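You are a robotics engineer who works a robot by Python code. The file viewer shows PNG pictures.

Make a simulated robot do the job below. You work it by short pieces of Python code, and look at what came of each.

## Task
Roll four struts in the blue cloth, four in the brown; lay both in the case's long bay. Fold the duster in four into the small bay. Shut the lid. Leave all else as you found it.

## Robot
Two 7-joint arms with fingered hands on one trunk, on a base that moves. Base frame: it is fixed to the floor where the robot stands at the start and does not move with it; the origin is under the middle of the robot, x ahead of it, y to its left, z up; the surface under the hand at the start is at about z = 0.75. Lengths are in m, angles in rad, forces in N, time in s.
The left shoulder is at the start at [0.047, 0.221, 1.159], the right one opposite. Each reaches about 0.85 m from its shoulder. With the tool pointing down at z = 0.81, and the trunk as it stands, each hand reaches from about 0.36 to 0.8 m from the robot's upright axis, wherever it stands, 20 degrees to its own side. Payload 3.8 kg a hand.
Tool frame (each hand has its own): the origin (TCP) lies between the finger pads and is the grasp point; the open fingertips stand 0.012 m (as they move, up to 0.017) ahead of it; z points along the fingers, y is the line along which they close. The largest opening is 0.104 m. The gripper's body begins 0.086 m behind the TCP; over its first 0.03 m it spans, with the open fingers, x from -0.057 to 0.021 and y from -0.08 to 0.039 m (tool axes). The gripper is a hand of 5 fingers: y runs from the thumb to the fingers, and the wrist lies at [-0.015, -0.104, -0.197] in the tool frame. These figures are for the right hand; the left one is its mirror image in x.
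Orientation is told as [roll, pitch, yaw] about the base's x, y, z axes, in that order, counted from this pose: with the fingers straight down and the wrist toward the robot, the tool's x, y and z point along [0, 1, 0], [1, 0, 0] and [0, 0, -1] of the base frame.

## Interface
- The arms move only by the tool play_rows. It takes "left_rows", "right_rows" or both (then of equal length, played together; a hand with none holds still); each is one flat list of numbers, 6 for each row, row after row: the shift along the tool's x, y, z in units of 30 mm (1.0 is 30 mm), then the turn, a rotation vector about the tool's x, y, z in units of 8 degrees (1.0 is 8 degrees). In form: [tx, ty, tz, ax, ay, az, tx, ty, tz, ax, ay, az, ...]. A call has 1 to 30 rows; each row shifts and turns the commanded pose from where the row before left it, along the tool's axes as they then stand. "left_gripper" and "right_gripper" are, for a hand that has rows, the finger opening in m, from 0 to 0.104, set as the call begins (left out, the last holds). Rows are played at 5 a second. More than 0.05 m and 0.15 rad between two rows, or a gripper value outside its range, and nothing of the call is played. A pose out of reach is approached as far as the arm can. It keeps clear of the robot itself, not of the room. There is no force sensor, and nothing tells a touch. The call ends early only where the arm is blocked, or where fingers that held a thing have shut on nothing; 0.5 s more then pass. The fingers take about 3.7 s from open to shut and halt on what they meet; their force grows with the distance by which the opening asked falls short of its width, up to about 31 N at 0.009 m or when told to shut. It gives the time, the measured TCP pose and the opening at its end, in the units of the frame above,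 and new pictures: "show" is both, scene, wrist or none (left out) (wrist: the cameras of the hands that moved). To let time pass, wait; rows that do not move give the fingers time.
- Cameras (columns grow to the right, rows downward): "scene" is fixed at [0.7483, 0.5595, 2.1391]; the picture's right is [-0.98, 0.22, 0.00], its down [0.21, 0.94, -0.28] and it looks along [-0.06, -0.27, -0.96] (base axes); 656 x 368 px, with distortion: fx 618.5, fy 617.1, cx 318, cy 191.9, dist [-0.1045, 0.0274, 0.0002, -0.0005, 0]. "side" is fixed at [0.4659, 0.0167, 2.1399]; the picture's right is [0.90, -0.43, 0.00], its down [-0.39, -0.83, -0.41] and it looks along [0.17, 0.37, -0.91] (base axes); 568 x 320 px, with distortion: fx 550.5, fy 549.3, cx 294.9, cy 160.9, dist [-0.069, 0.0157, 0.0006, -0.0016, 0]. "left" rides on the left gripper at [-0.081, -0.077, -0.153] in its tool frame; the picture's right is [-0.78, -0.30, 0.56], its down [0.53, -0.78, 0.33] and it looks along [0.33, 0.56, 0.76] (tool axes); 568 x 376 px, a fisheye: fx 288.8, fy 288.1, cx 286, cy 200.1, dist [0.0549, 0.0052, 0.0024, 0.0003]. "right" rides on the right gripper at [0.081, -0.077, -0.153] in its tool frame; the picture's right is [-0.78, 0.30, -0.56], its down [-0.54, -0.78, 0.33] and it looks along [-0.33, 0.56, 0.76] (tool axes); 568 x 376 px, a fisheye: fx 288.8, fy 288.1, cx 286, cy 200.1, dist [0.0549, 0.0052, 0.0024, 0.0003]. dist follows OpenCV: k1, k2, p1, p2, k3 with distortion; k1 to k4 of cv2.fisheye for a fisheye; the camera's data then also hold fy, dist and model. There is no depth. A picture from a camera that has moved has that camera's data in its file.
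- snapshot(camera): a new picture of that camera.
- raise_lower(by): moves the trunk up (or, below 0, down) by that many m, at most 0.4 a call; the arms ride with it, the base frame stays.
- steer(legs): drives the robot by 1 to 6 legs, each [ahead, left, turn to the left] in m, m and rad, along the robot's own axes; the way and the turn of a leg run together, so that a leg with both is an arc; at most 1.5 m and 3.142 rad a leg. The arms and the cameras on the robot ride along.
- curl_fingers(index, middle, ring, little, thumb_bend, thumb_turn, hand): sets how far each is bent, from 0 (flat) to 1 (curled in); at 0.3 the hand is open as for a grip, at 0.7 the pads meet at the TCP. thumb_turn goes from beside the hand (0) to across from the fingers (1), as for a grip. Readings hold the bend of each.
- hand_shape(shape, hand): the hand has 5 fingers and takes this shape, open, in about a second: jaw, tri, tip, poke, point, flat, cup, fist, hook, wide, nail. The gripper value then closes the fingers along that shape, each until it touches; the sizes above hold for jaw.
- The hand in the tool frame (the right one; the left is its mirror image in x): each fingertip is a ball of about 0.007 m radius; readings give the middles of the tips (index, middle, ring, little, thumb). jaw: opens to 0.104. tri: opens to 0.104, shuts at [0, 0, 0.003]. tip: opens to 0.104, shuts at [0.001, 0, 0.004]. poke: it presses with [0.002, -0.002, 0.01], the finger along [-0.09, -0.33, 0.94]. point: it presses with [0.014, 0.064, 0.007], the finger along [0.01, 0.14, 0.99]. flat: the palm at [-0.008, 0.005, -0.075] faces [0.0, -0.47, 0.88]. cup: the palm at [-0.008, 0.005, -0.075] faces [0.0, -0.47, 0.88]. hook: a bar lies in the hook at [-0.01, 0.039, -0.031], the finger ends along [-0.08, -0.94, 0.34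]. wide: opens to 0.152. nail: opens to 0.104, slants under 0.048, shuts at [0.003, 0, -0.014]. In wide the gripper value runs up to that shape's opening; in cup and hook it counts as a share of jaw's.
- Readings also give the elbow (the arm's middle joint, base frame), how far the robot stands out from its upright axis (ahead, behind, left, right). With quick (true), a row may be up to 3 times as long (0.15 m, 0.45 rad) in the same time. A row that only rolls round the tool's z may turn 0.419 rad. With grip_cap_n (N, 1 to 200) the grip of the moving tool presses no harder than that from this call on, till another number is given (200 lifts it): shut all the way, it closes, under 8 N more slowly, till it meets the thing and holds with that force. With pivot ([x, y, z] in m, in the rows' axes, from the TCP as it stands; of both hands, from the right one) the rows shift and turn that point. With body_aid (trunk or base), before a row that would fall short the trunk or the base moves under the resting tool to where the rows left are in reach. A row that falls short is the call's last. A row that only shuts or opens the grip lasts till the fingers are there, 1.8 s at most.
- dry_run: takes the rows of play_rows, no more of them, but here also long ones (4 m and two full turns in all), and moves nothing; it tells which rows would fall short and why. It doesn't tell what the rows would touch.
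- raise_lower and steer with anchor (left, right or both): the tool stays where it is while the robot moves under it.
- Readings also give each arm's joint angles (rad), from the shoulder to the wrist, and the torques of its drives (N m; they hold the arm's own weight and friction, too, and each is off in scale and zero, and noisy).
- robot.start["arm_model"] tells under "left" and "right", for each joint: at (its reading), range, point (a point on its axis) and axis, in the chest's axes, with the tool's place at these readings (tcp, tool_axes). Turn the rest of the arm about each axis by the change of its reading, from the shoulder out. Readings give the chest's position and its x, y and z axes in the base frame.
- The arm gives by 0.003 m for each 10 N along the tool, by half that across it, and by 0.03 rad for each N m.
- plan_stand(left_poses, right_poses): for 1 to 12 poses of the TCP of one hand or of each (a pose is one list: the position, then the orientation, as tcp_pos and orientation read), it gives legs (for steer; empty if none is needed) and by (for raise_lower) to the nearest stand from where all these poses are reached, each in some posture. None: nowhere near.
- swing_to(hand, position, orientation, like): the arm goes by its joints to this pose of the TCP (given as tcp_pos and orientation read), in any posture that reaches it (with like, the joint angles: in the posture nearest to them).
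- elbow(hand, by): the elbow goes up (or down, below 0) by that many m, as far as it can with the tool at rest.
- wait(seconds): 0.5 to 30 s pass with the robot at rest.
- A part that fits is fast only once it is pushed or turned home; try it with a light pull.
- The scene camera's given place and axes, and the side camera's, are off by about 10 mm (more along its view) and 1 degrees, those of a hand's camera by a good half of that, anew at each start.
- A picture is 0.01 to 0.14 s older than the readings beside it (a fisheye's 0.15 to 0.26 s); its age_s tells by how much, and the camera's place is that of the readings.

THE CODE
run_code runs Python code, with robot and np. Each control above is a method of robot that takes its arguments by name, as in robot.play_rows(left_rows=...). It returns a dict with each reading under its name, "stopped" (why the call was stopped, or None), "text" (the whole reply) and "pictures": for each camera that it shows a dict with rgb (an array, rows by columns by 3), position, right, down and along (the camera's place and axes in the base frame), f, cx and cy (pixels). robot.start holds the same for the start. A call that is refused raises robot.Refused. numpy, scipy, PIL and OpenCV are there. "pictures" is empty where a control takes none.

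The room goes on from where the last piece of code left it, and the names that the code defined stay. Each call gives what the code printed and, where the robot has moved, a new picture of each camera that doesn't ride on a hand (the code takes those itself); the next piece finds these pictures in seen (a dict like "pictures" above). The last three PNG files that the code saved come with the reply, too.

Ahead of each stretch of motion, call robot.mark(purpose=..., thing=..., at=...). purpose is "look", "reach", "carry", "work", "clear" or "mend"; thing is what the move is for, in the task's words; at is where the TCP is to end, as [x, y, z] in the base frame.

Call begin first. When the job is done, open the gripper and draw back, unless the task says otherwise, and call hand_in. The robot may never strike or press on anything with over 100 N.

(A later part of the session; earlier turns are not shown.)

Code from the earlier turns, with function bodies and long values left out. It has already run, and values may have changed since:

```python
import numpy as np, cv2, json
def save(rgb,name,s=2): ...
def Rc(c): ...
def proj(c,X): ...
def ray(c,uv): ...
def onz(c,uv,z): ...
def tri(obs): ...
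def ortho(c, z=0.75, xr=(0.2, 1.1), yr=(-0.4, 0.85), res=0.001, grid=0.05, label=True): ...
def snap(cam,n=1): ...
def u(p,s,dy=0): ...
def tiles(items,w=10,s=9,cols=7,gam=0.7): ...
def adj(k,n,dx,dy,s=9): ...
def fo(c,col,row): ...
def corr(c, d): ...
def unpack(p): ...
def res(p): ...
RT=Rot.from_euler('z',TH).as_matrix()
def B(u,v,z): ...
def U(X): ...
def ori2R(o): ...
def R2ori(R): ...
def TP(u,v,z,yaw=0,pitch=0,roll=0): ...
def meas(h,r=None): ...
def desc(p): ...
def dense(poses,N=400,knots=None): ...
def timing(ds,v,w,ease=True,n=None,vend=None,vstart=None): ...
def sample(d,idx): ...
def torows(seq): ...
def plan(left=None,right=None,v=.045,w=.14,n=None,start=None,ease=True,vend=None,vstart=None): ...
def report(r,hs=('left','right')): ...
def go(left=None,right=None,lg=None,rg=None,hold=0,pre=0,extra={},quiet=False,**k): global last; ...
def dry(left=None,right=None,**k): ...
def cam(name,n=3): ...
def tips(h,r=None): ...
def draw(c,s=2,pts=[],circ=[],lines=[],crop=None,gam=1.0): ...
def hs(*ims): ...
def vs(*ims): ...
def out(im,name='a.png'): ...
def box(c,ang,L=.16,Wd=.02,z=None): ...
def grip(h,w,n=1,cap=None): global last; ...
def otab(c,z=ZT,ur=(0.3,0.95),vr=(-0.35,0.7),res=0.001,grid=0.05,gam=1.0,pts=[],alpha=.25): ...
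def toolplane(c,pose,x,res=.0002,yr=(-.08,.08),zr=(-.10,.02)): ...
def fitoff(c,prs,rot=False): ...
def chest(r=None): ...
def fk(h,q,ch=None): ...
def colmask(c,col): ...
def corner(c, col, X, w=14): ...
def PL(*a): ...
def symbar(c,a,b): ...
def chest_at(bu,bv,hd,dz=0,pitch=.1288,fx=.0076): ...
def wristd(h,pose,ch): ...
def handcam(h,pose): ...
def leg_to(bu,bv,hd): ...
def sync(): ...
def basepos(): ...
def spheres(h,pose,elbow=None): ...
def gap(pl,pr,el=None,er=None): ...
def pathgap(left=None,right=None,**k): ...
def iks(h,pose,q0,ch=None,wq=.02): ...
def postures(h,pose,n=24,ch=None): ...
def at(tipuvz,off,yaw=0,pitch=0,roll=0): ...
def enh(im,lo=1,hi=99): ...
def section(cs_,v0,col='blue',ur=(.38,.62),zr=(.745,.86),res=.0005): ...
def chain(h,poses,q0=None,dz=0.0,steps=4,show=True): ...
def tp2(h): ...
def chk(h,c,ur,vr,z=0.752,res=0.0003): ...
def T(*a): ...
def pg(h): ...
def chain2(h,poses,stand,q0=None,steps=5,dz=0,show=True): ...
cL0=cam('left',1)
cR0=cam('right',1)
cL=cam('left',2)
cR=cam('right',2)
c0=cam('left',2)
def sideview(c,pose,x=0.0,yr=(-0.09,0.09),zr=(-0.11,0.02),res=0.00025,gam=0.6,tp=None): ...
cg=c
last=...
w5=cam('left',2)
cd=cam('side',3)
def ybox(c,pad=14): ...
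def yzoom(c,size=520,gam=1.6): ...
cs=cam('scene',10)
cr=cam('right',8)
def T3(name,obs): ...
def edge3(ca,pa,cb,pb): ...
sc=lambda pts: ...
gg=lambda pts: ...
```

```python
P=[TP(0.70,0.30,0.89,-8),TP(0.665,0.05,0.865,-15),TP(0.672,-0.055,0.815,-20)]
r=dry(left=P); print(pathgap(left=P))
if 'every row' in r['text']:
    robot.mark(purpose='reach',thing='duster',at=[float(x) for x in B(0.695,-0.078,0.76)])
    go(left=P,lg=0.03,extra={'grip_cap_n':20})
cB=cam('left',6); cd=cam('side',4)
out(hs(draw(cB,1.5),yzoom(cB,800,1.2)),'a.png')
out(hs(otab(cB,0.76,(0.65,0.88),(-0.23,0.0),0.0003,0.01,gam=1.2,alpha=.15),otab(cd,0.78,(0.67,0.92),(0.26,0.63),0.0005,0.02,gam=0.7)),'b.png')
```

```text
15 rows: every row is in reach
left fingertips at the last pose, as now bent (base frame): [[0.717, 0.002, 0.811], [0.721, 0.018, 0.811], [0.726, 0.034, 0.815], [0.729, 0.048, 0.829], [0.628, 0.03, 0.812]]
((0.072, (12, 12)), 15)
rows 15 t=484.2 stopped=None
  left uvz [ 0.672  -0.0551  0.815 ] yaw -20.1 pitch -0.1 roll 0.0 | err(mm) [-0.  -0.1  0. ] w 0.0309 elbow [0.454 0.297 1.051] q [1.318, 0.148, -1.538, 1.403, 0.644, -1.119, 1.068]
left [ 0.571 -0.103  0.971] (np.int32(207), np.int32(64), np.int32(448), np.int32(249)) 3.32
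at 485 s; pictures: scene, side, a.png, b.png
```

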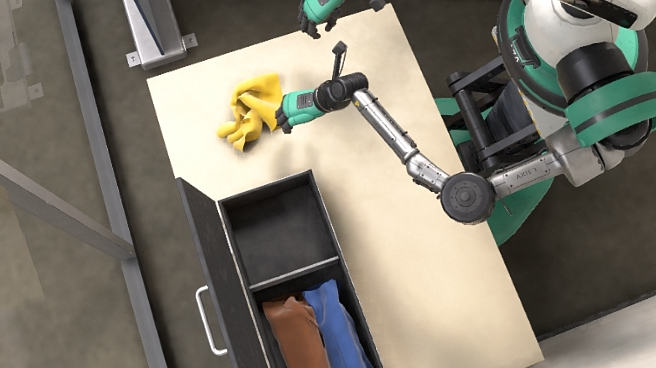

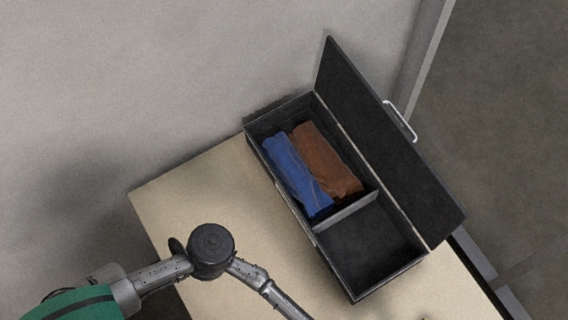

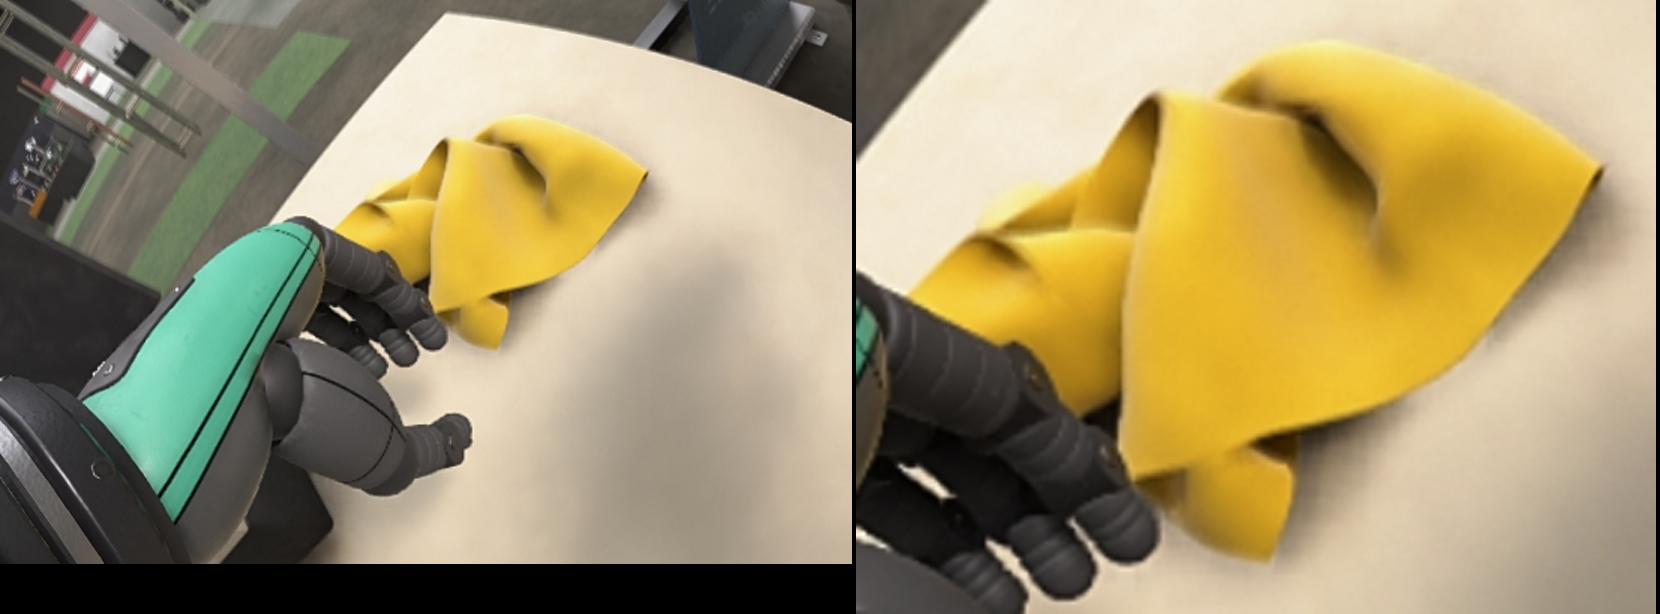

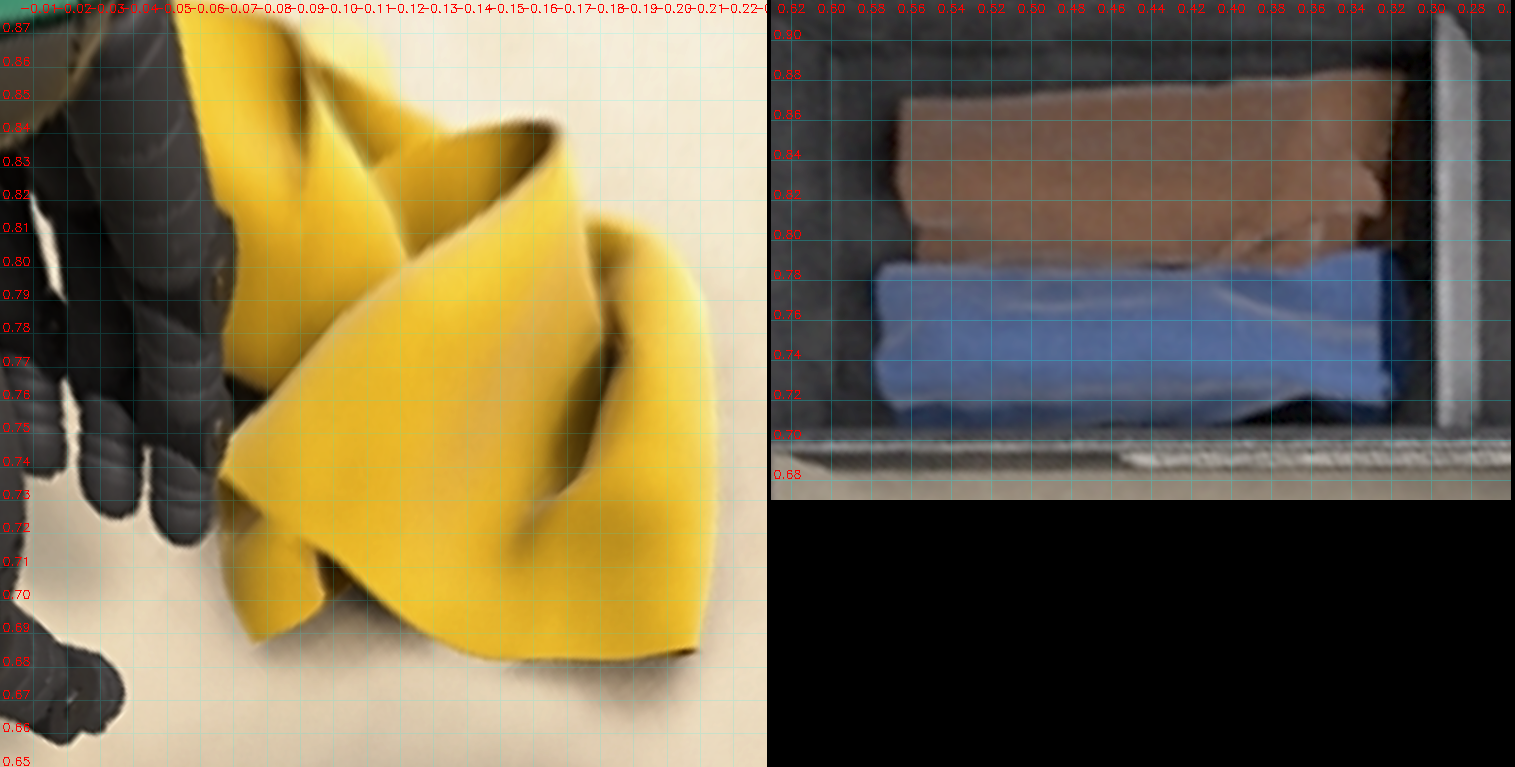

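```python
P=[TP(0.688,-0.072,0.795,5),TP(0.6955,-0.0765,0.7572,15,-0.8)]
r=dry(left=P); print(pathgap(left=P))
go(left=P,lg=0.018,n=8,extra={'grip_cap_n':20})
print([U(t).round(4) for t in tips('left')])
c=cam('left',3); cr=cam('right',3)
out(hs(draw(c,3,crop=(200,100,480,340)),draw(cr,4,crop=(140,0,340,180))),'a.png')
```

```text
6 rows: every row is in reach
left fingertips at the last pose, as now bent (base frame): [[0.722, 0.002, 0.753], [0.716, 0.018, 0.753], [0.711, 0.033, 0.757], [0.707, 0.049, 0.769], [0.678, -0.009, 0.754]]
((0.027, (12, 6)), 4)
rows 8 t=487.1 stopped=None
  left uvz [ 0.6952 -0.0773  0.7623] yaw 14.9 pitch -1.0 roll -0.2 | err(mm) [-0.3 -0.8  5.1] w 0.0162 elbow [0.427 0.188 1.03 ] q [1.21, -0.23, -1.524, 0.866, 0.426, -1.312, 1.543]
[array([ 0.7121, -0.0784,  0.7589]), array([ 0.708 , -0.0623,  0.758 ]), array([ 0.7044, -0.0469,  0.7622]), array([ 0.7024, -0.0317,  0.7747]), array([ 0.6784, -0.0808,  0.7592])]
at 487 s; pictures: scene, side, a.png
```

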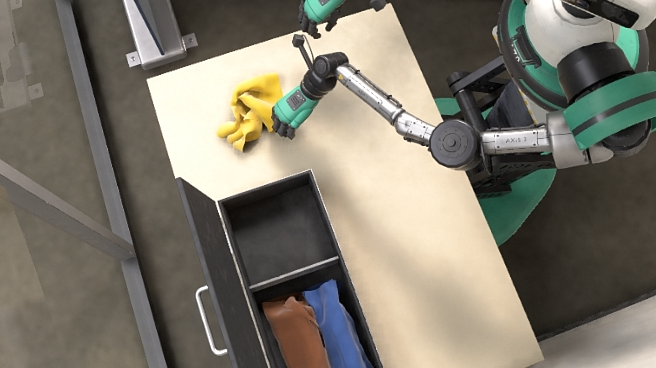

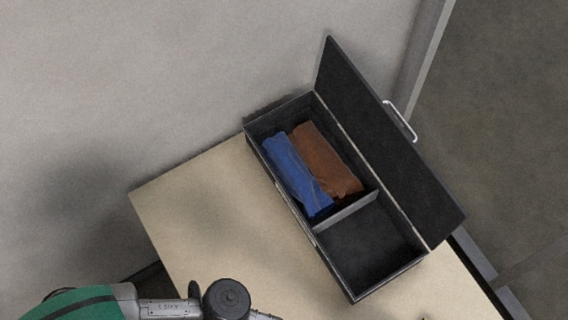

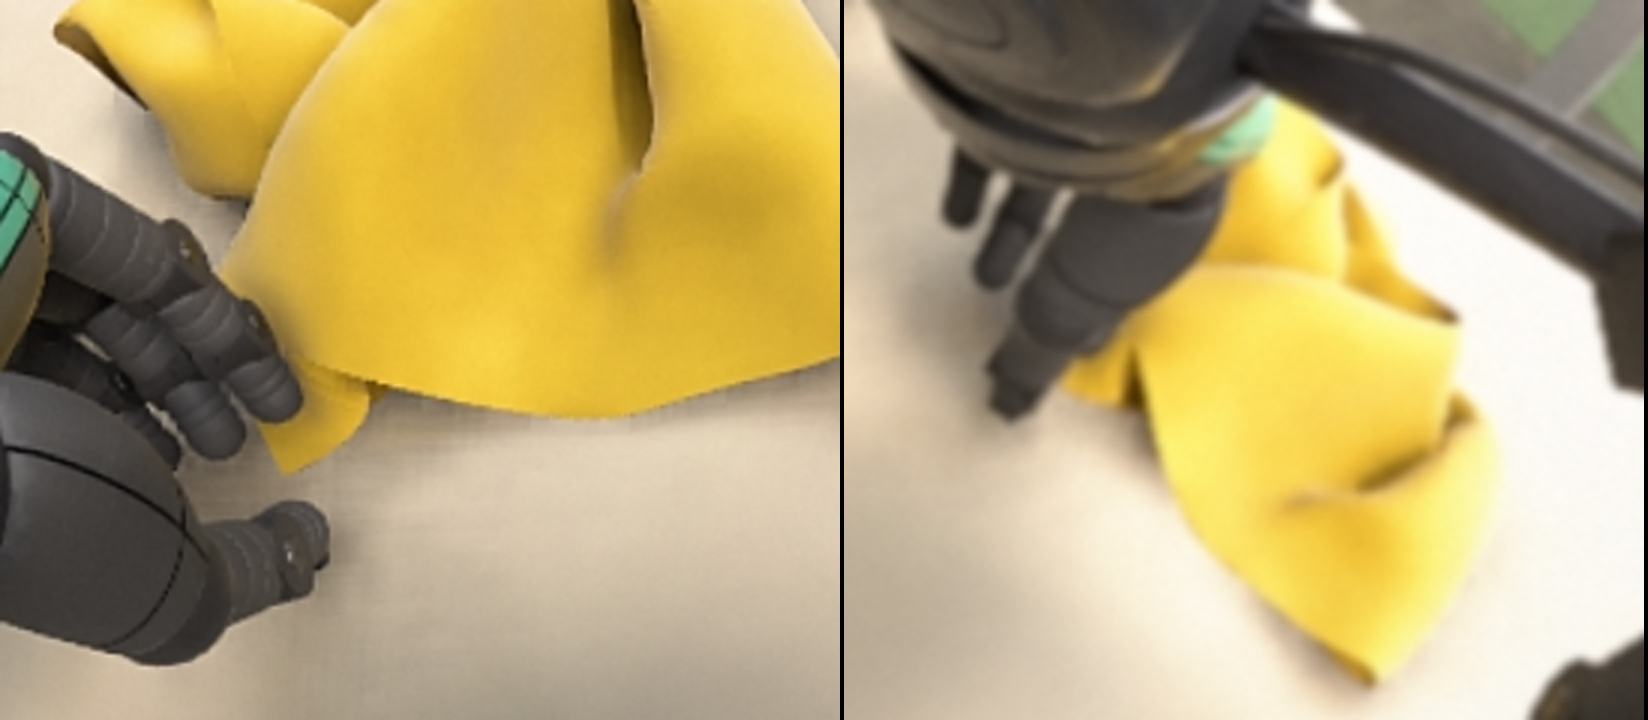

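```python
go(left=[TP(0.699,-0.0765,0.758,15,-0.8)],lg=0.0,n=6,extra={'grip_cap_n':20})
print(last['left_fingertips'],pg('left'))
c1=cam('left',1)
robot.mark(purpose='work',thing='duster (spread)',at=[float(x) for x in B(0.58,0.12,1.15)])
go(left=[TP(0.680,-0.066,0.785,8,-3)],n=5)
print(last['left_fingertips'],pg('left'))
c=cam('left',3); cr=cam('right',3)
out(hs(draw(c1,2.5,crop=(200,100,480,340)),draw(c,2.5,crop=(200,100,480,340))),'a.png')
```

```text
rows 6 t=489.2 stopped=None
  left uvz [ 0.6984 -0.0781  0.7617] yaw 14.8 pitch -1.1 roll -0.2 | err(mm) [-0.6 -1.6  3.7] w 0.0 elbow [0.427 0.185 1.031] q [1.211, -0.241, -1.522, 0.843, 0.426, -1.3, 1.536]
[[-0.0056, 0.0014, 0.0041], [0.0119, -0.0004, 0.0039], [0.0269, -0.0004, -0.0004], [0.0425, 0.0007, -0.0116], [0.0022, -0.0034, 0.003]] (np.float64(0.0048), np.float64(0.003))
rows 5 t=490.7 stopped=None
  left uvz [ 0.68   -0.065   0.7853] yaw 8.2 pitch -2.9 roll -0.1 | err(mm) [-0.   1.   0.3] w 0.0 elbow [0.443 0.234 1.034] q [1.251, -0.066, -1.566, 1.173, 0.44, -1.361, 1.539]
[[-0.0065, 0.0018, 0.0038], [0.0115, 0.0036, 0.0043], [0.0269, 0.004, 0.0001], [0.0425, 0.0053, -0.0116], [0.0024, -0.0064, 0.003]] (np.float64(0.0082), np.float64(0.01))
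at 491 s; pictures: scene, side, a.png
```

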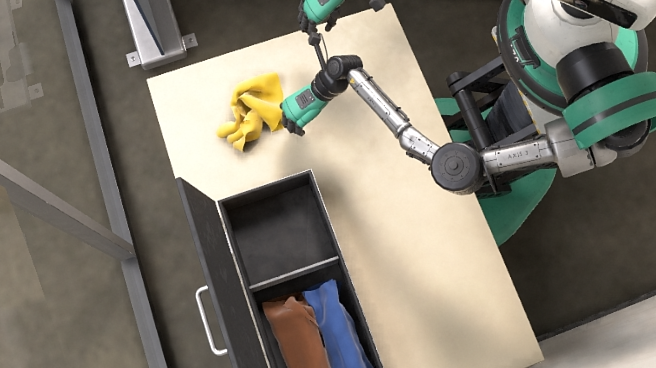

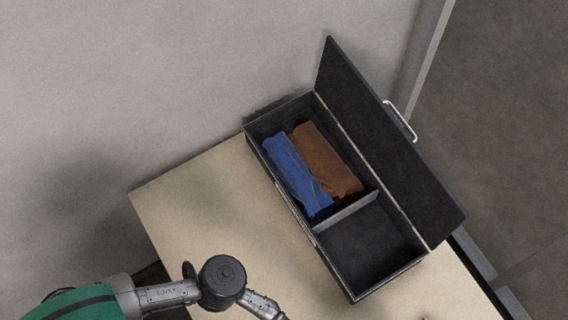

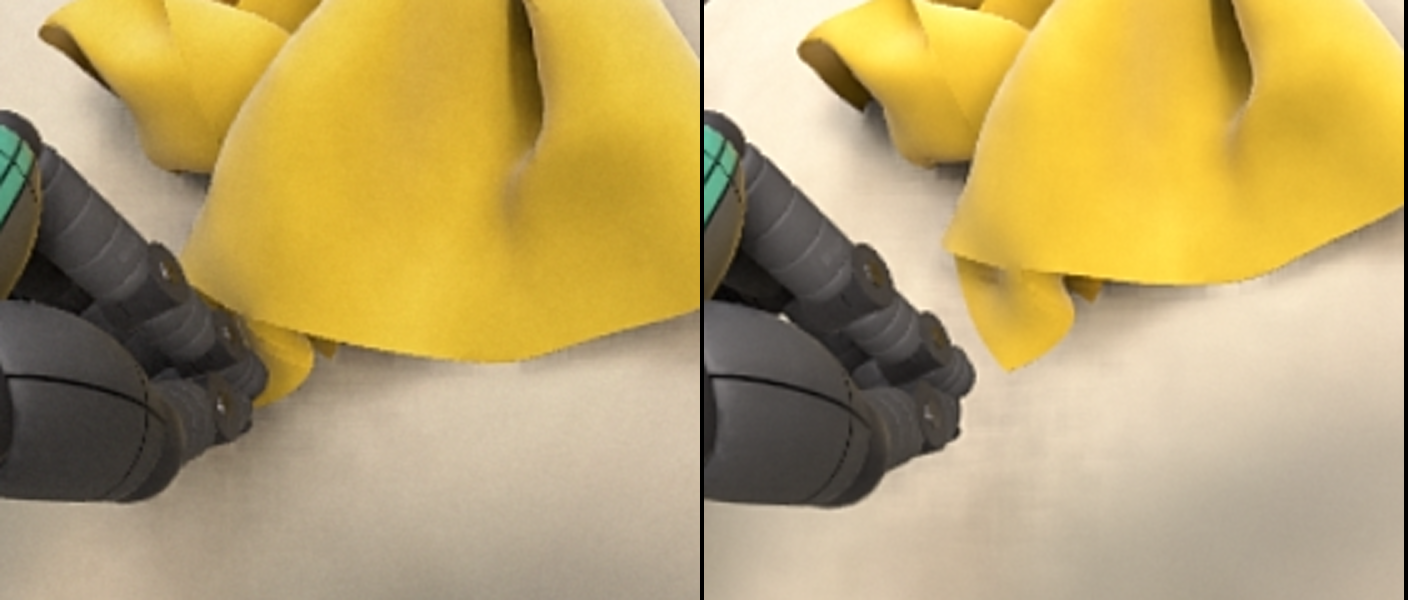

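```python
c=cam('left',6); cs=cam('scene',8); cr=cam('right',6)
out(hs(otab(c,0.76,(0.65,0.88),(-0.23,0.0),0.0003,0.01,gam=1.2,alpha=.15),otab(cs,0.76,(0.65,0.88),(-0.23,0.0),0.0003,0.01,gam=1.5,alpha=.15)),'a.png')
out(hs(draw(c,3,crop=(200,0,500,280),gam=1.2),draw(cr,4,crop=(140,0,340,200),gam=1.6)),'b.png')
```

```text
at 494 s; pictures: a.png, b.png
```

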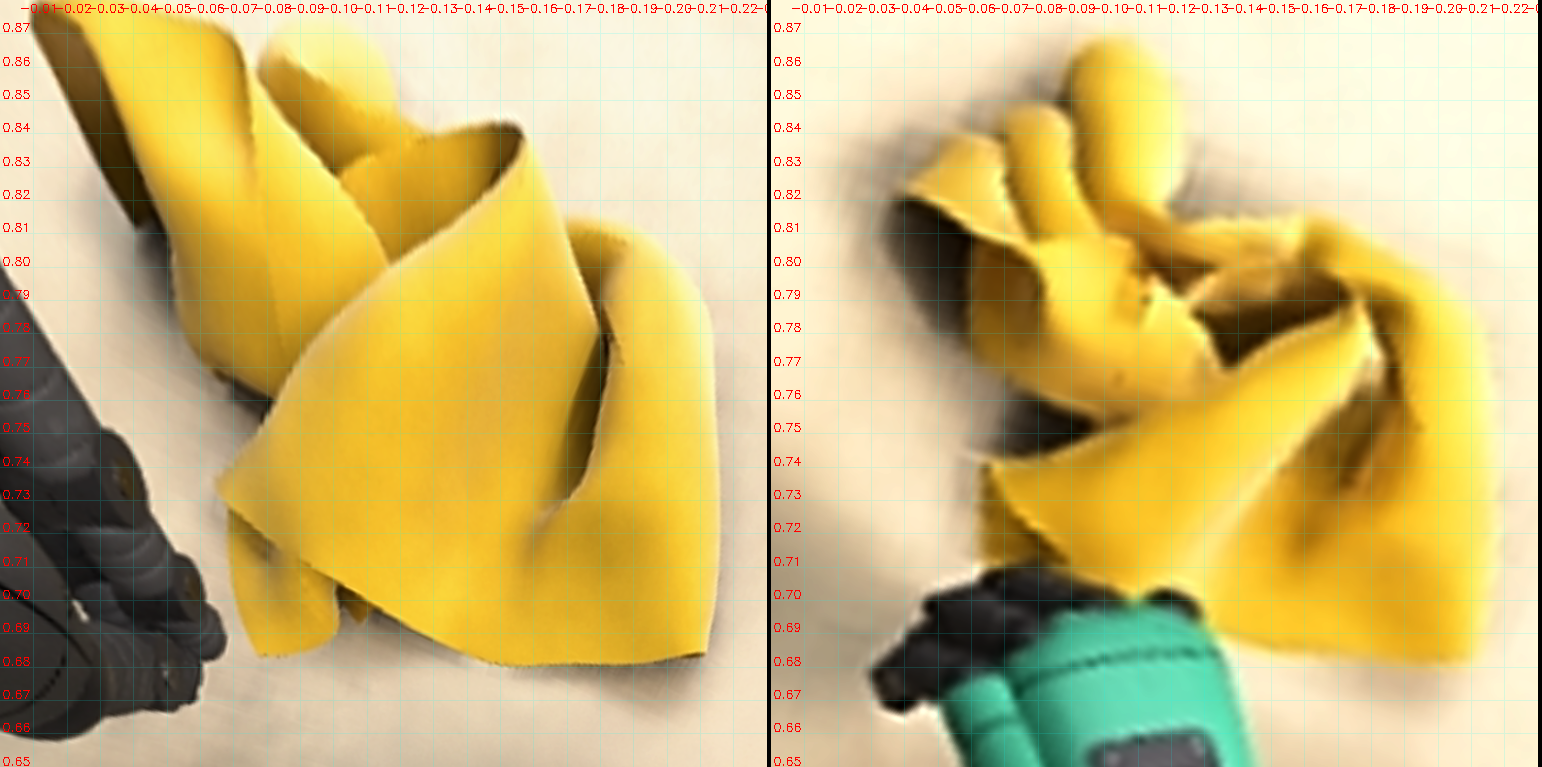

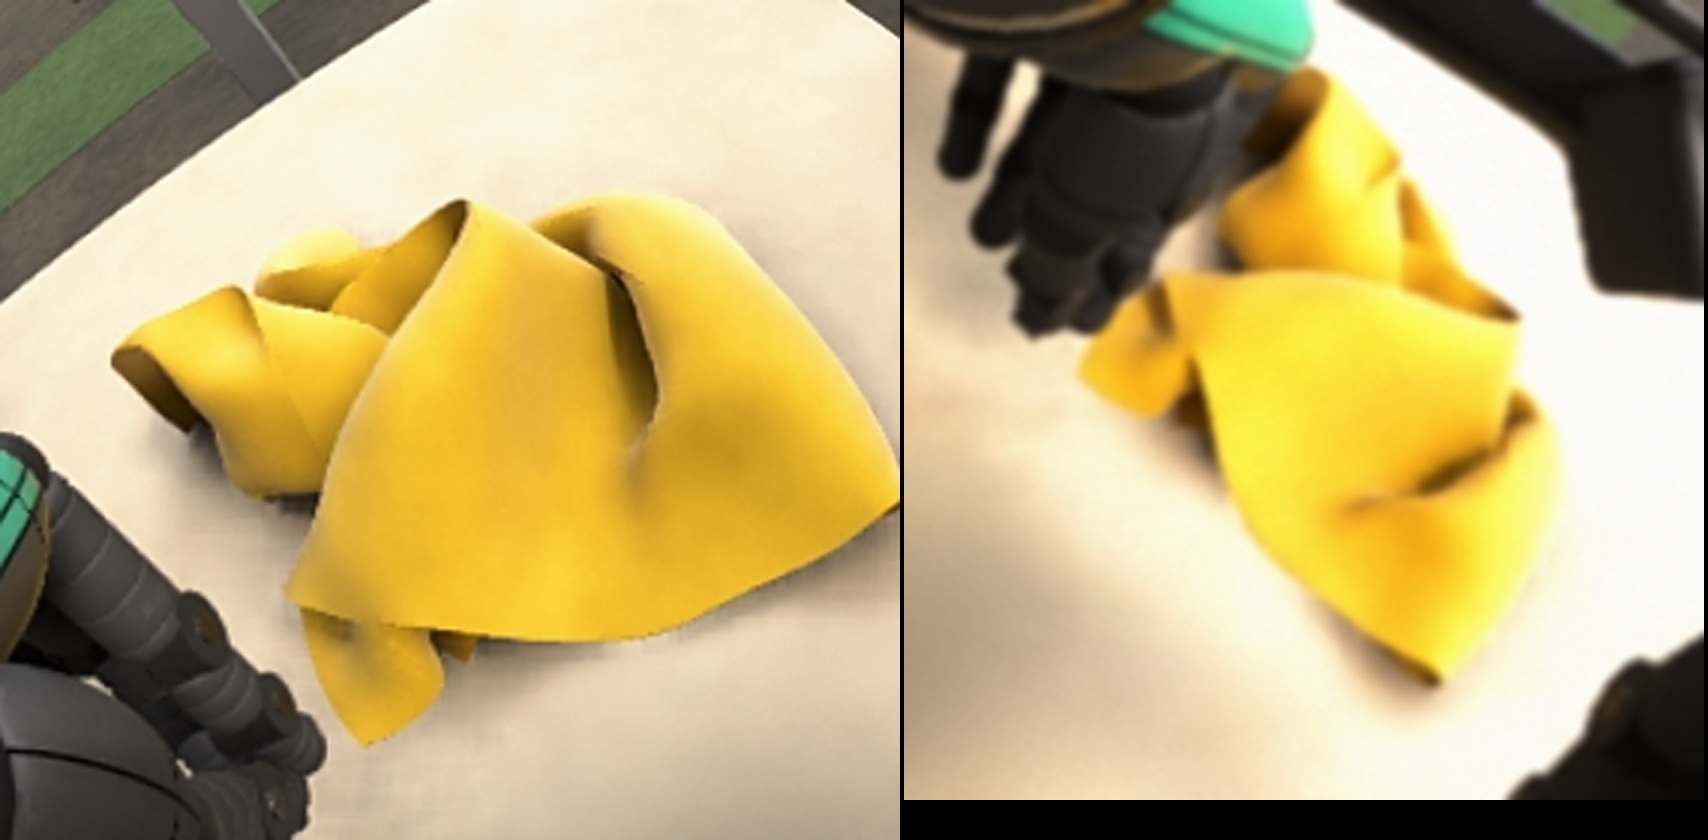

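```python
ll=lambda pts:[(200+x/3,y/3) for x,y in pts]
rr=lambda pts:[(140+(x-904)/4,y/4) for x,y in pts]
T3('A',[(c,ll([(287,598)])[0]),(cr,rr([(1165,275)])[0])])
T3('B',[(c,ll([(367,746)])[0]),(cr,rr([(1078,372)])[0])])
T3('B2',[(c,ll([(443,688)])[0]),(cr,rr([(1158,414)])[0])])
T3('third',[(c,ll([(471,661)])[0]),(cr,rr([(1178,418)])[0])])
E=edge3(c,ll([(320,610),(370,621),(430,629),(480,635),(540,640),(600,640),(660,631),(720,602),(790,568)]),cr,rr([(1165,275),(1183,320),(1198,365),(1210,420),(1222,475),(1245,520),(1290,570),(1350,622),(1420,672)]))
print(U(c['position']),U(cr['position']))
out(hs(draw(c,7,crop=(285,175,405,260),gam=0.9),draw(cr,9,crop=(175,55,245,140),gam=1.3)),'a.png')
```

```text
A [ 0.7347 -0.0618  0.7578] [[-2.7 -0.1]
 [ 0.5  1.8]]
B [ 0.6879 -0.0708  0.7507] [[-4.6  0.3]
 [ 1.2  2.8]]
B2 [ 0.6908 -0.0969  0.7577] [[-4.1  0.8]
 [ 1.3  2.3]]
third [ 0.6943 -0.1034  0.758 ] [[-6.6  1.8]
 [ 2.5  3.5]]
[ 0.721 -0.076  0.764] d 0.1
[ 0.71  -0.089  0.766] d 0.2
[ 0.705 -0.102  0.76 ] d 0.3
[ 0.701 -0.111  0.754] d 0.1
[ 0.695 -0.124  0.75 ] d 0.1
[ 0.687 -0.138  0.753] d 0.1
[ 0.681 -0.151  0.758] d 0.1
[ 0.682 -0.165  0.758] d 0.2
[ 0.681 -0.182  0.761] d 0.0
[ 0.6063 -0.1562  0.9368] [ 0.4713 -0.1593  1.0061]
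at 494 s; pictures: a.png
```

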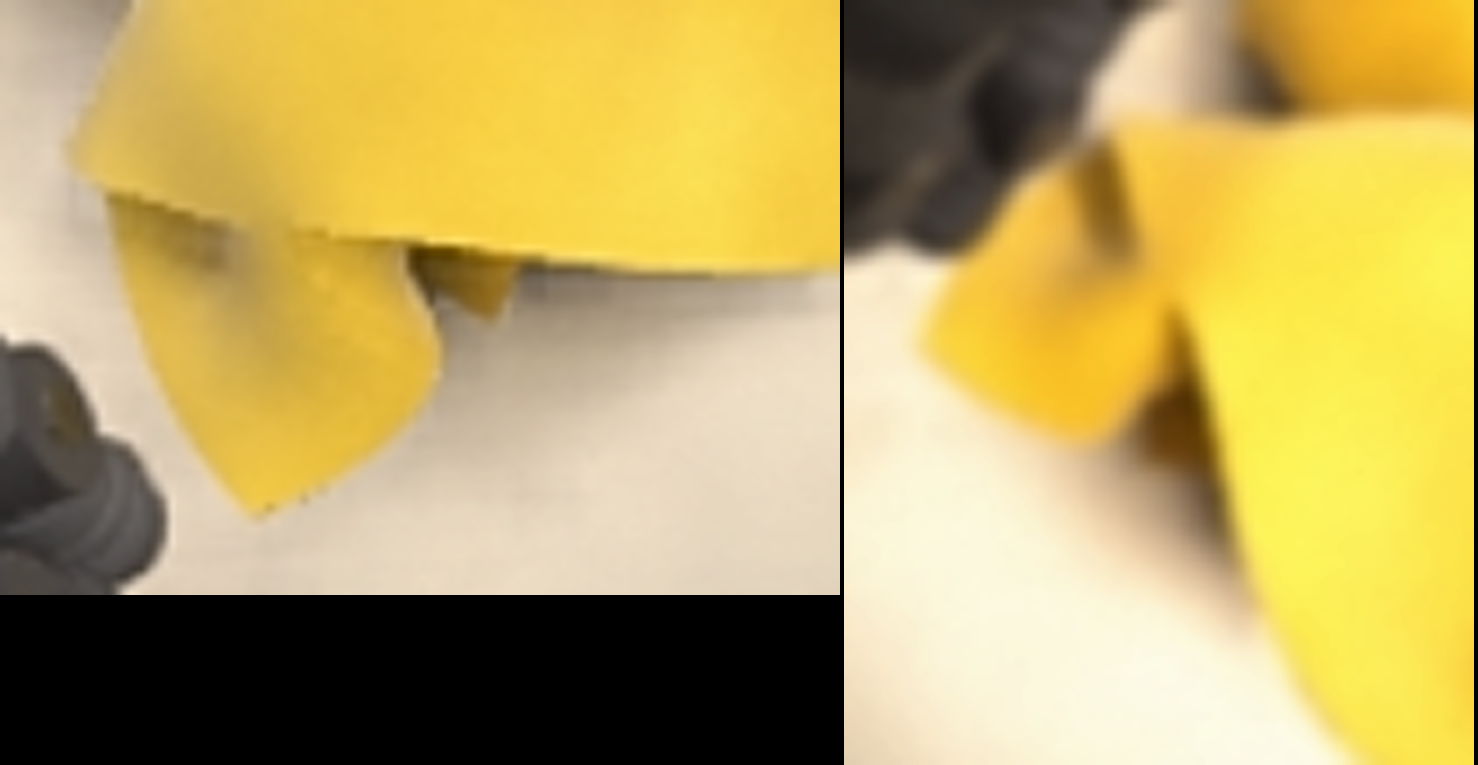

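```python
Lp=[TP(0.64,0.02,0.85,-5,-5),TP(0.58,0.15,0.90,-20,-10),TP(0.55,0.24,0.93,-35,-15)]
Rp=[TP(0.59,-0.245,0.865,22),TP(0.69,-0.21,0.855,50),TP(0.755,-0.167,0.825,70)]
r=dry(left=Lp,right=Rp); print(pathgap(left=Lp,right=Rp))
chain('right',Rp+[TP(0.755,-0.167,0.77,70),TP(0.72,-0.14,0.92,60,-10),TP(0.60,-0.05,1.10,40,-35)])
if 'every row' in r['text']:
    robot.mark(purpose='mend',thing='duster',at=[float(x) for x in B(0.755,-0.167,0.77)])
    go(left=Lp,right=Rp,lg=0.05,rg=0.06,n=11)
cr=cam('right',4); cs=cam('scene',4)
print([U(t).round(4) for t in tips('right')])
out(hs(draw(cr,1.5,gam=1.4),chk('right',cr,(0.66,0.86),(-0.25,-0.04),z=0.78,res=0.0004)),'a.png')
```

```text
12 rows: every row is in reach
left fingertips at the last pose, as now bent (base frame): [[0.519, 0.292, 0.926], [0.53, 0.307, 0.926], [0.537, 0.321, 0.93], [0.543, 0.336, 0.942], [0.517, 0.304, 0.925]]
right fingertips at the last pose, as now bent (base frame): [[0.767, -0.067, 0.821], [0.783, -0.072, 0.821], [0.8, -0.075, 0.825], [0.814, -0.078, 0.837], [0.765, -0.099, 0.822]]
((0.025, (12, 6)), 0)
r [ 0.59  -0.245  0.865] err 0.0002 [ 1.12  1.53 -1.28  2.1   1.21 -0.7   0.31] elb [ 0.218 -0.45   1.145] wr [ 0.499 -0.298  1.062]
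r [ 0.69  -0.21   0.855] err 0.0003 [ 1.2   1.09 -1.21  1.54  1.69 -0.9  -0.59] elb [ 0.325 -0.406  1.092] wr [ 0.634 -0.3    1.052]
r [ 0.755 -0.167  0.825] err 0.0003 [ 1.27  0.66 -1.19  0.94  1.83 -1.14 -1.15] elb [ 0.411 -0.317  1.067] wr [ 0.733 -0.27   1.022]
r [ 0.755 -0.167  0.77 ] err 0.0001 [ 1.21  0.58 -1.19  0.79  1.84 -1.09 -1.28] elb [ 0.415 -0.296  1.047] wr [ 0.733 -0.27   0.967]
r [ 0.72 -0.14  0.92] err 0.0001 [ 1.24  0.96 -1.11  1.47  1.84 -0.96 -0.75] elb [ 0.357 -0.383  1.088] wr [ 0.665 -0.266  1.096]
r [ 0.6  -0.05  1.1 ] err 0.0009 [ 1.24  1.4  -0.94  2.4   1.12 -0.57  0.55] elb [ 0.256 -0.442  1.142] wr [ 0.458 -0.189  1.202]
rows 12 t=498.6 stopped=None
  left uvz [0.5502 0.2416 0.9296] yaw -35.2 pitch -15.2 roll 0.3 | err(mm) [ 0.2  1.6 -0.4] w 0.0495 elbow [0.211 0.576 1.152] q [1.395, 1.571, -1.527, 2.454, 0.923, -0.56, 0.56]
  right uvz [ 0.7552 -0.1667  0.8253] yaw 70.0 pitch 0.0 roll 0.1 | err(mm) [0.2 0.3 0.3] w 0.0585 elbow [ 0.41  -0.316  1.067] q [1.267, 0.661, -1.176, 0.941, 1.817, -1.148, -1.15]
[array([ 0.7622, -0.1299,  0.8212]), array([ 0.7786, -0.1363,  0.8215]), array([ 0.7943, -0.1409,  0.8251]), array([ 0.8089, -0.1439,  0.8366]), array([ 0.7423, -0.2024,  0.823 ])]
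at 499 s; pictures: scene, side, a.png
```

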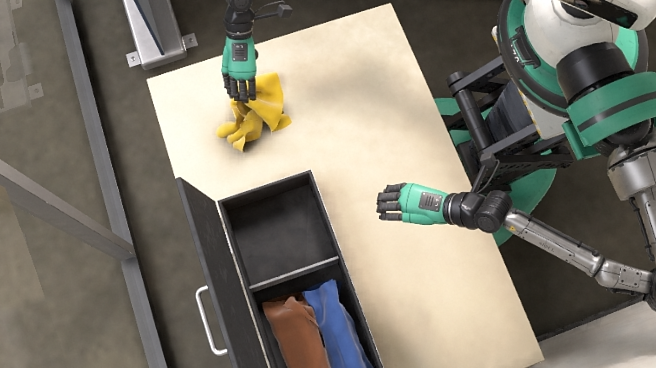

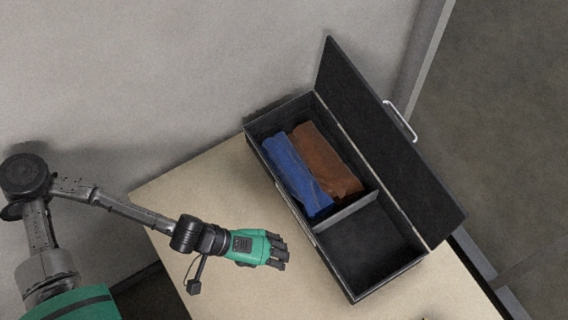

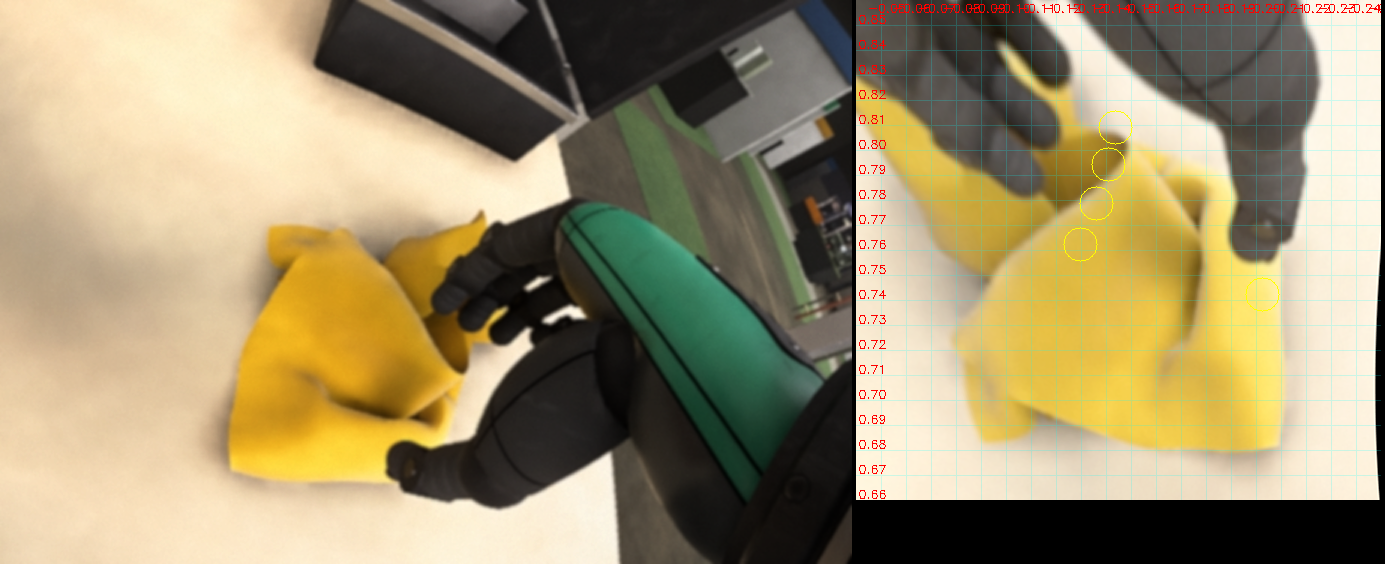

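```python
go(right=[TP(0.753,-0.169,0.764,70,-0.5)],n=6)
go(right=[TP(0.753,-0.169,0.764,70,-0.5)],rg=0.0,n=9,extra={'grip_cap_n':20})
print(last['right_fingertips'],pg('right'))
robot.mark(purpose='work',thing='duster (spread)',at=[float(x) for x in B(0.60,-0.05,1.10)])
go(right=[TP(0.745,-0.163,0.82,68,-3)],n=5)
print(last['right_fingertips'],pg('right'))
cr=cam('right',2); cs=cam('scene',2)
out(hs(draw(cr,1.5,gam=1.4),draw(cs,3.5,crop=(180,20,340,180))),'a.png')
```

```text
rows 6 t=500.3 stopped=None
  right uvz [ 0.7533 -0.1685  0.7632] yaw 69.9 pitch -0.5 roll 0.2 | err(mm) [ 0.3  0.5 -0.8] w 0.0585 elbow [ 0.412 -0.294  1.042] q [1.182, 0.574, -1.145, 0.775, 1.824, -1.098, -1.295]
rows 9 t=505.1 stopped=None
  right uvz [ 0.7533 -0.1688  0.7644] yaw 69.9 pitch -0.5 roll 0.1 | err(mm) [0.3 0.2 0.4] w 0.0 elbow [ 0.412 -0.294  1.042] q [1.182, 0.576, -1.145, 0.778, 1.822, -1.098, -1.292]
[[0.0049, 0.0024, 0.0039], [-0.0104, 0.0054, 0.0046], [-0.0281, 0.0006, 0.001], [-0.0434, 0.0026, -0.0123], [-0.0007, -0.0096, 0.0043]] (np.float64(0.012), np.float64(0.015))
rows 5 t=506.6 stopped=None
  right uvz [ 0.7455 -0.1629  0.8197] yaw 68.0 pitch -2.8 roll -0.1 | err(mm) [ 0.5  0.1 -0.3] w 0.0 elbow [ 0.395 -0.333  1.059] q [1.211, 0.728, -1.159, 1.049, 1.841, -1.077, -1.115]
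[[0.0049, 0.0024, 0.0039], [-0.0104, 0.0054, 0.0046], [-0.0281, 0.0006, 0.001], [-0.0434, 0.0026, -0.0123], [-0.0007, -0.0096, 0.0043]] (np.float64(0.012), np.float64(0.015))
at 507 s; pictures: scene, side, a.png
```

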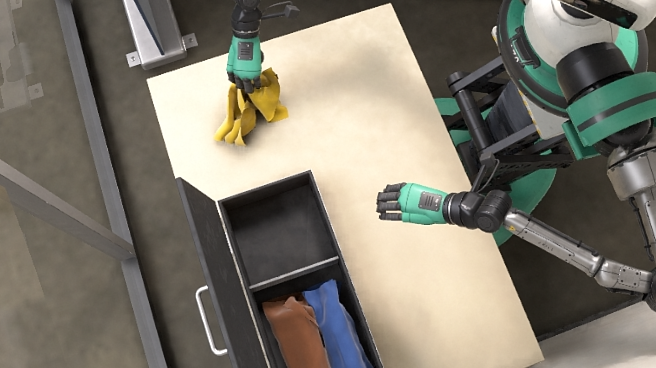

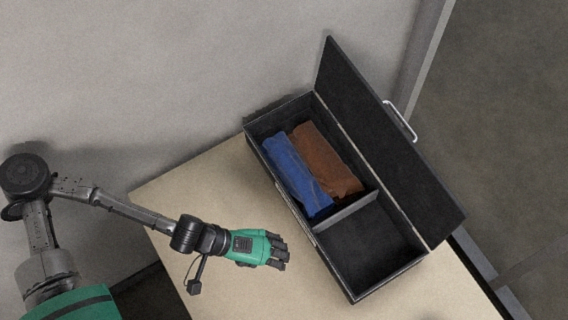

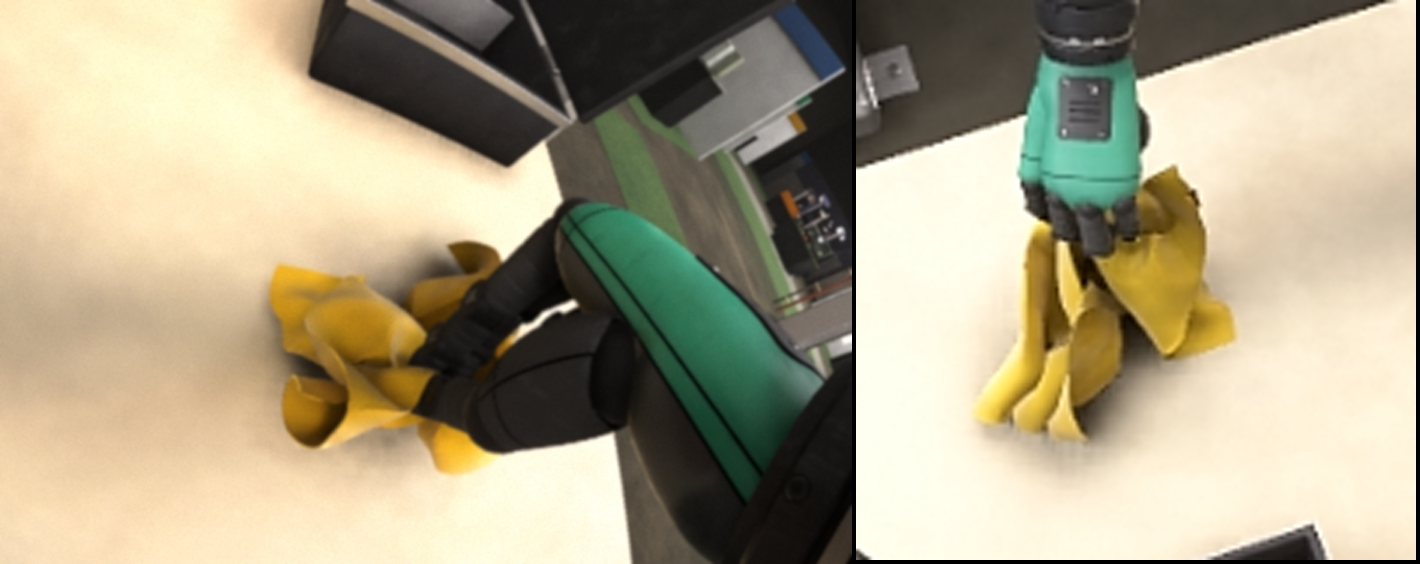

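```python
Rp=[TP(0.72,-0.14,0.94,60,-12),TP(0.63,-0.06,1.07,45,-25)]
Lp=[TP(0.57,0.23,0.92,-25,-12,-20),TP(0.59,0.19,0.90,-15,-10,-50)]
r=dry(left=Lp,right=Rp); print(pathgap(left=Lp,right=Rp))
if 'every row' in r['text']:
    go(left=Lp,right=Rp,n=11,hold=3)
cl=cam('left',3); cr=cam('right',3); cs=cam('scene',3); cd=cam('side',2)
out(vs(hs(draw(cl,1.5),draw(cr,1.5,gam=1.3)),hs(draw(cs,3,crop=(200,0,480,190)),draw(cd,2,crop=(150,130,568,320)))),'a.png')
```

```text
10 rows: every row is in reach
left fingertips at the last pose, as now bent (base frame): [[0.596, 0.241, 0.908], [0.6, 0.252, 0.894], [0.605, 0.265, 0.885], [0.61, 0.284, 0.881], [0.534, 0.256, 0.892]]
right fingertips at the last pose, as now bent (base frame): [[0.632, 0.016, 1.068], [0.645, 0.008, 1.068], [0.655, -0.008, 1.069], [0.665, -0.02, 1.082], [0.629, 0.003, 1.062]]
((0.277, (2, 0)), 10)
rows 14 t=509.6 stopped=None
  left uvz [0.5906 0.1914 0.8997] yaw -15.0 pitch -10.1 roll -50.0 | err(mm) [ 0.6  1.4 -0.3] w 0.0498 elbow [0.262 0.561 1.106] q [1.059, 1.337, -1.374, 2.018, 2.421, -0.272, -0.305]
  right uvz [ 0.6301 -0.0597  1.0703] yaw 45.3 pitch -25.0 roll 0.1 | err(mm) [0.1 0.3 0.3] w 0.0 elbow [ 0.292 -0.429  1.136] q [1.372, 1.264, -1.07, 2.185, 1.454, -0.707, 0.164]
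at 510 s; pictures: scene, side, a.png
```

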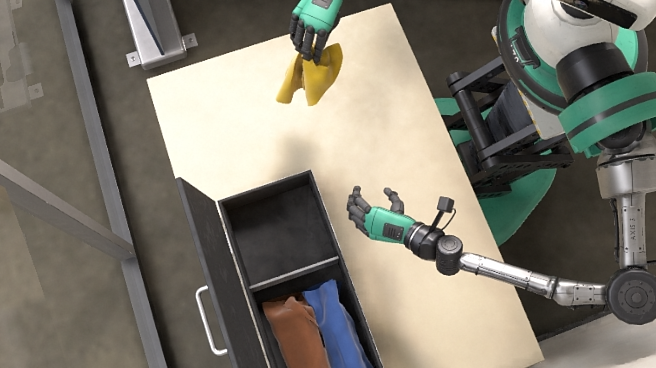

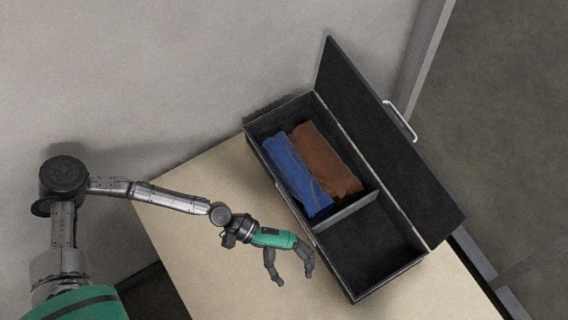

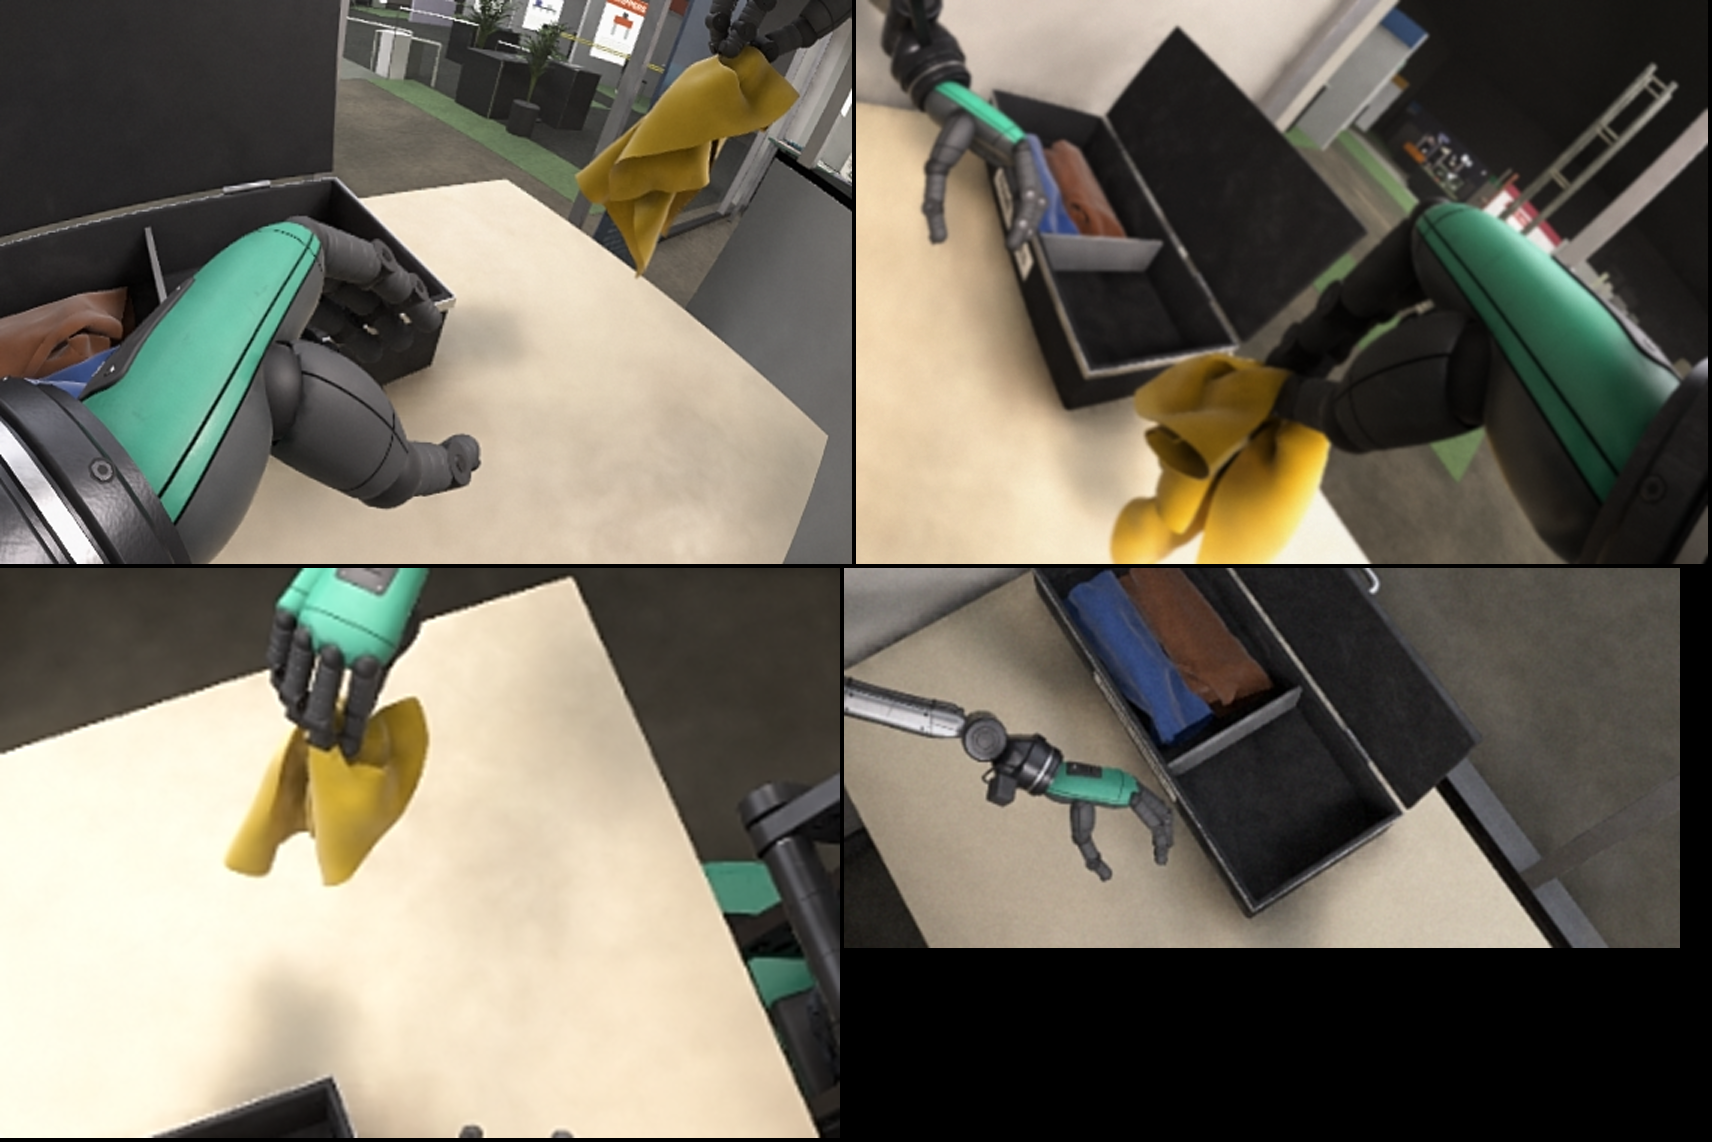

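```python
cl=cam('left',6); cs=cam('scene',5); cr=cam('right',4)
def vplane(c,p0,yaw,sr,zr,res=0.0005,gam=0.8,grid=0.02):
    # vertical plane through table point p0=(u,v); s runs along direction yaw (deg), left to right in the picture
    d=np.array([np.cos(np.radians(yaw)),np.sin(np.radians(yaw))])
    ss=np.arange(sr[0],sr[1],res); zs=np.arange(zr[1],zr[0],-res); Z,S=np.meshgrid(zs,ss,indexing='ij')
    P=np.stack([p0[0]+S*d[0],p0[1]+S*d[1],Z],-1)@RT.T
    uv=proj(c,P).astype(np.float32); im=cv2.remap(c['rgb'],uv[...,0],uv[...,1],cv2.INTER_CUBIC); im=(255*(im/255.)**gam).astype(np.uint8)
    ov=im.copy(); gs=np.arange(np.ceil(sr[0]/grid-1e-6)*grid,sr[1],grid); gz=np.arange(np.ceil(zr[0]/grid-1e-6)*grid,zr[1],grid)
    for s in gs: k=int(round((s-sr[0])/res)); cv2.line(ov,(k,0),(k,im.shape[0]),(0,255,255),1)
    for z in gz: k=int(round((zr[1]-z)/res)); cv2.line(ov,(0,k),(im.shape[1],k),(0,255,255),1)
    im=cv2.addWeighted(im,.85,ov,.15,0)
    for s in gs: cv2.putText(im,'%d'%round(s*1000),(int((s-sr[0])/res)-8,12),0,0.38,(255,0,0),1)
    for z in gz: cv2.putText(im,'%.2f'%z,(2,int((zr[1]-z)/res)),0,0.38,(255,0,0),1)
    return im
print(U(cl['position']))
out(hs(vplane(cl,(0.63,-0.06),-150,(-0.14,0.12),(0.76,1.12),res=0.0004),draw(cl,4,crop=(370,10,560,200),gam=0.8)),'a.png')
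```

```text
[0.5064 0.2842 1.0448]
at 512 s; pictures: a.png
```

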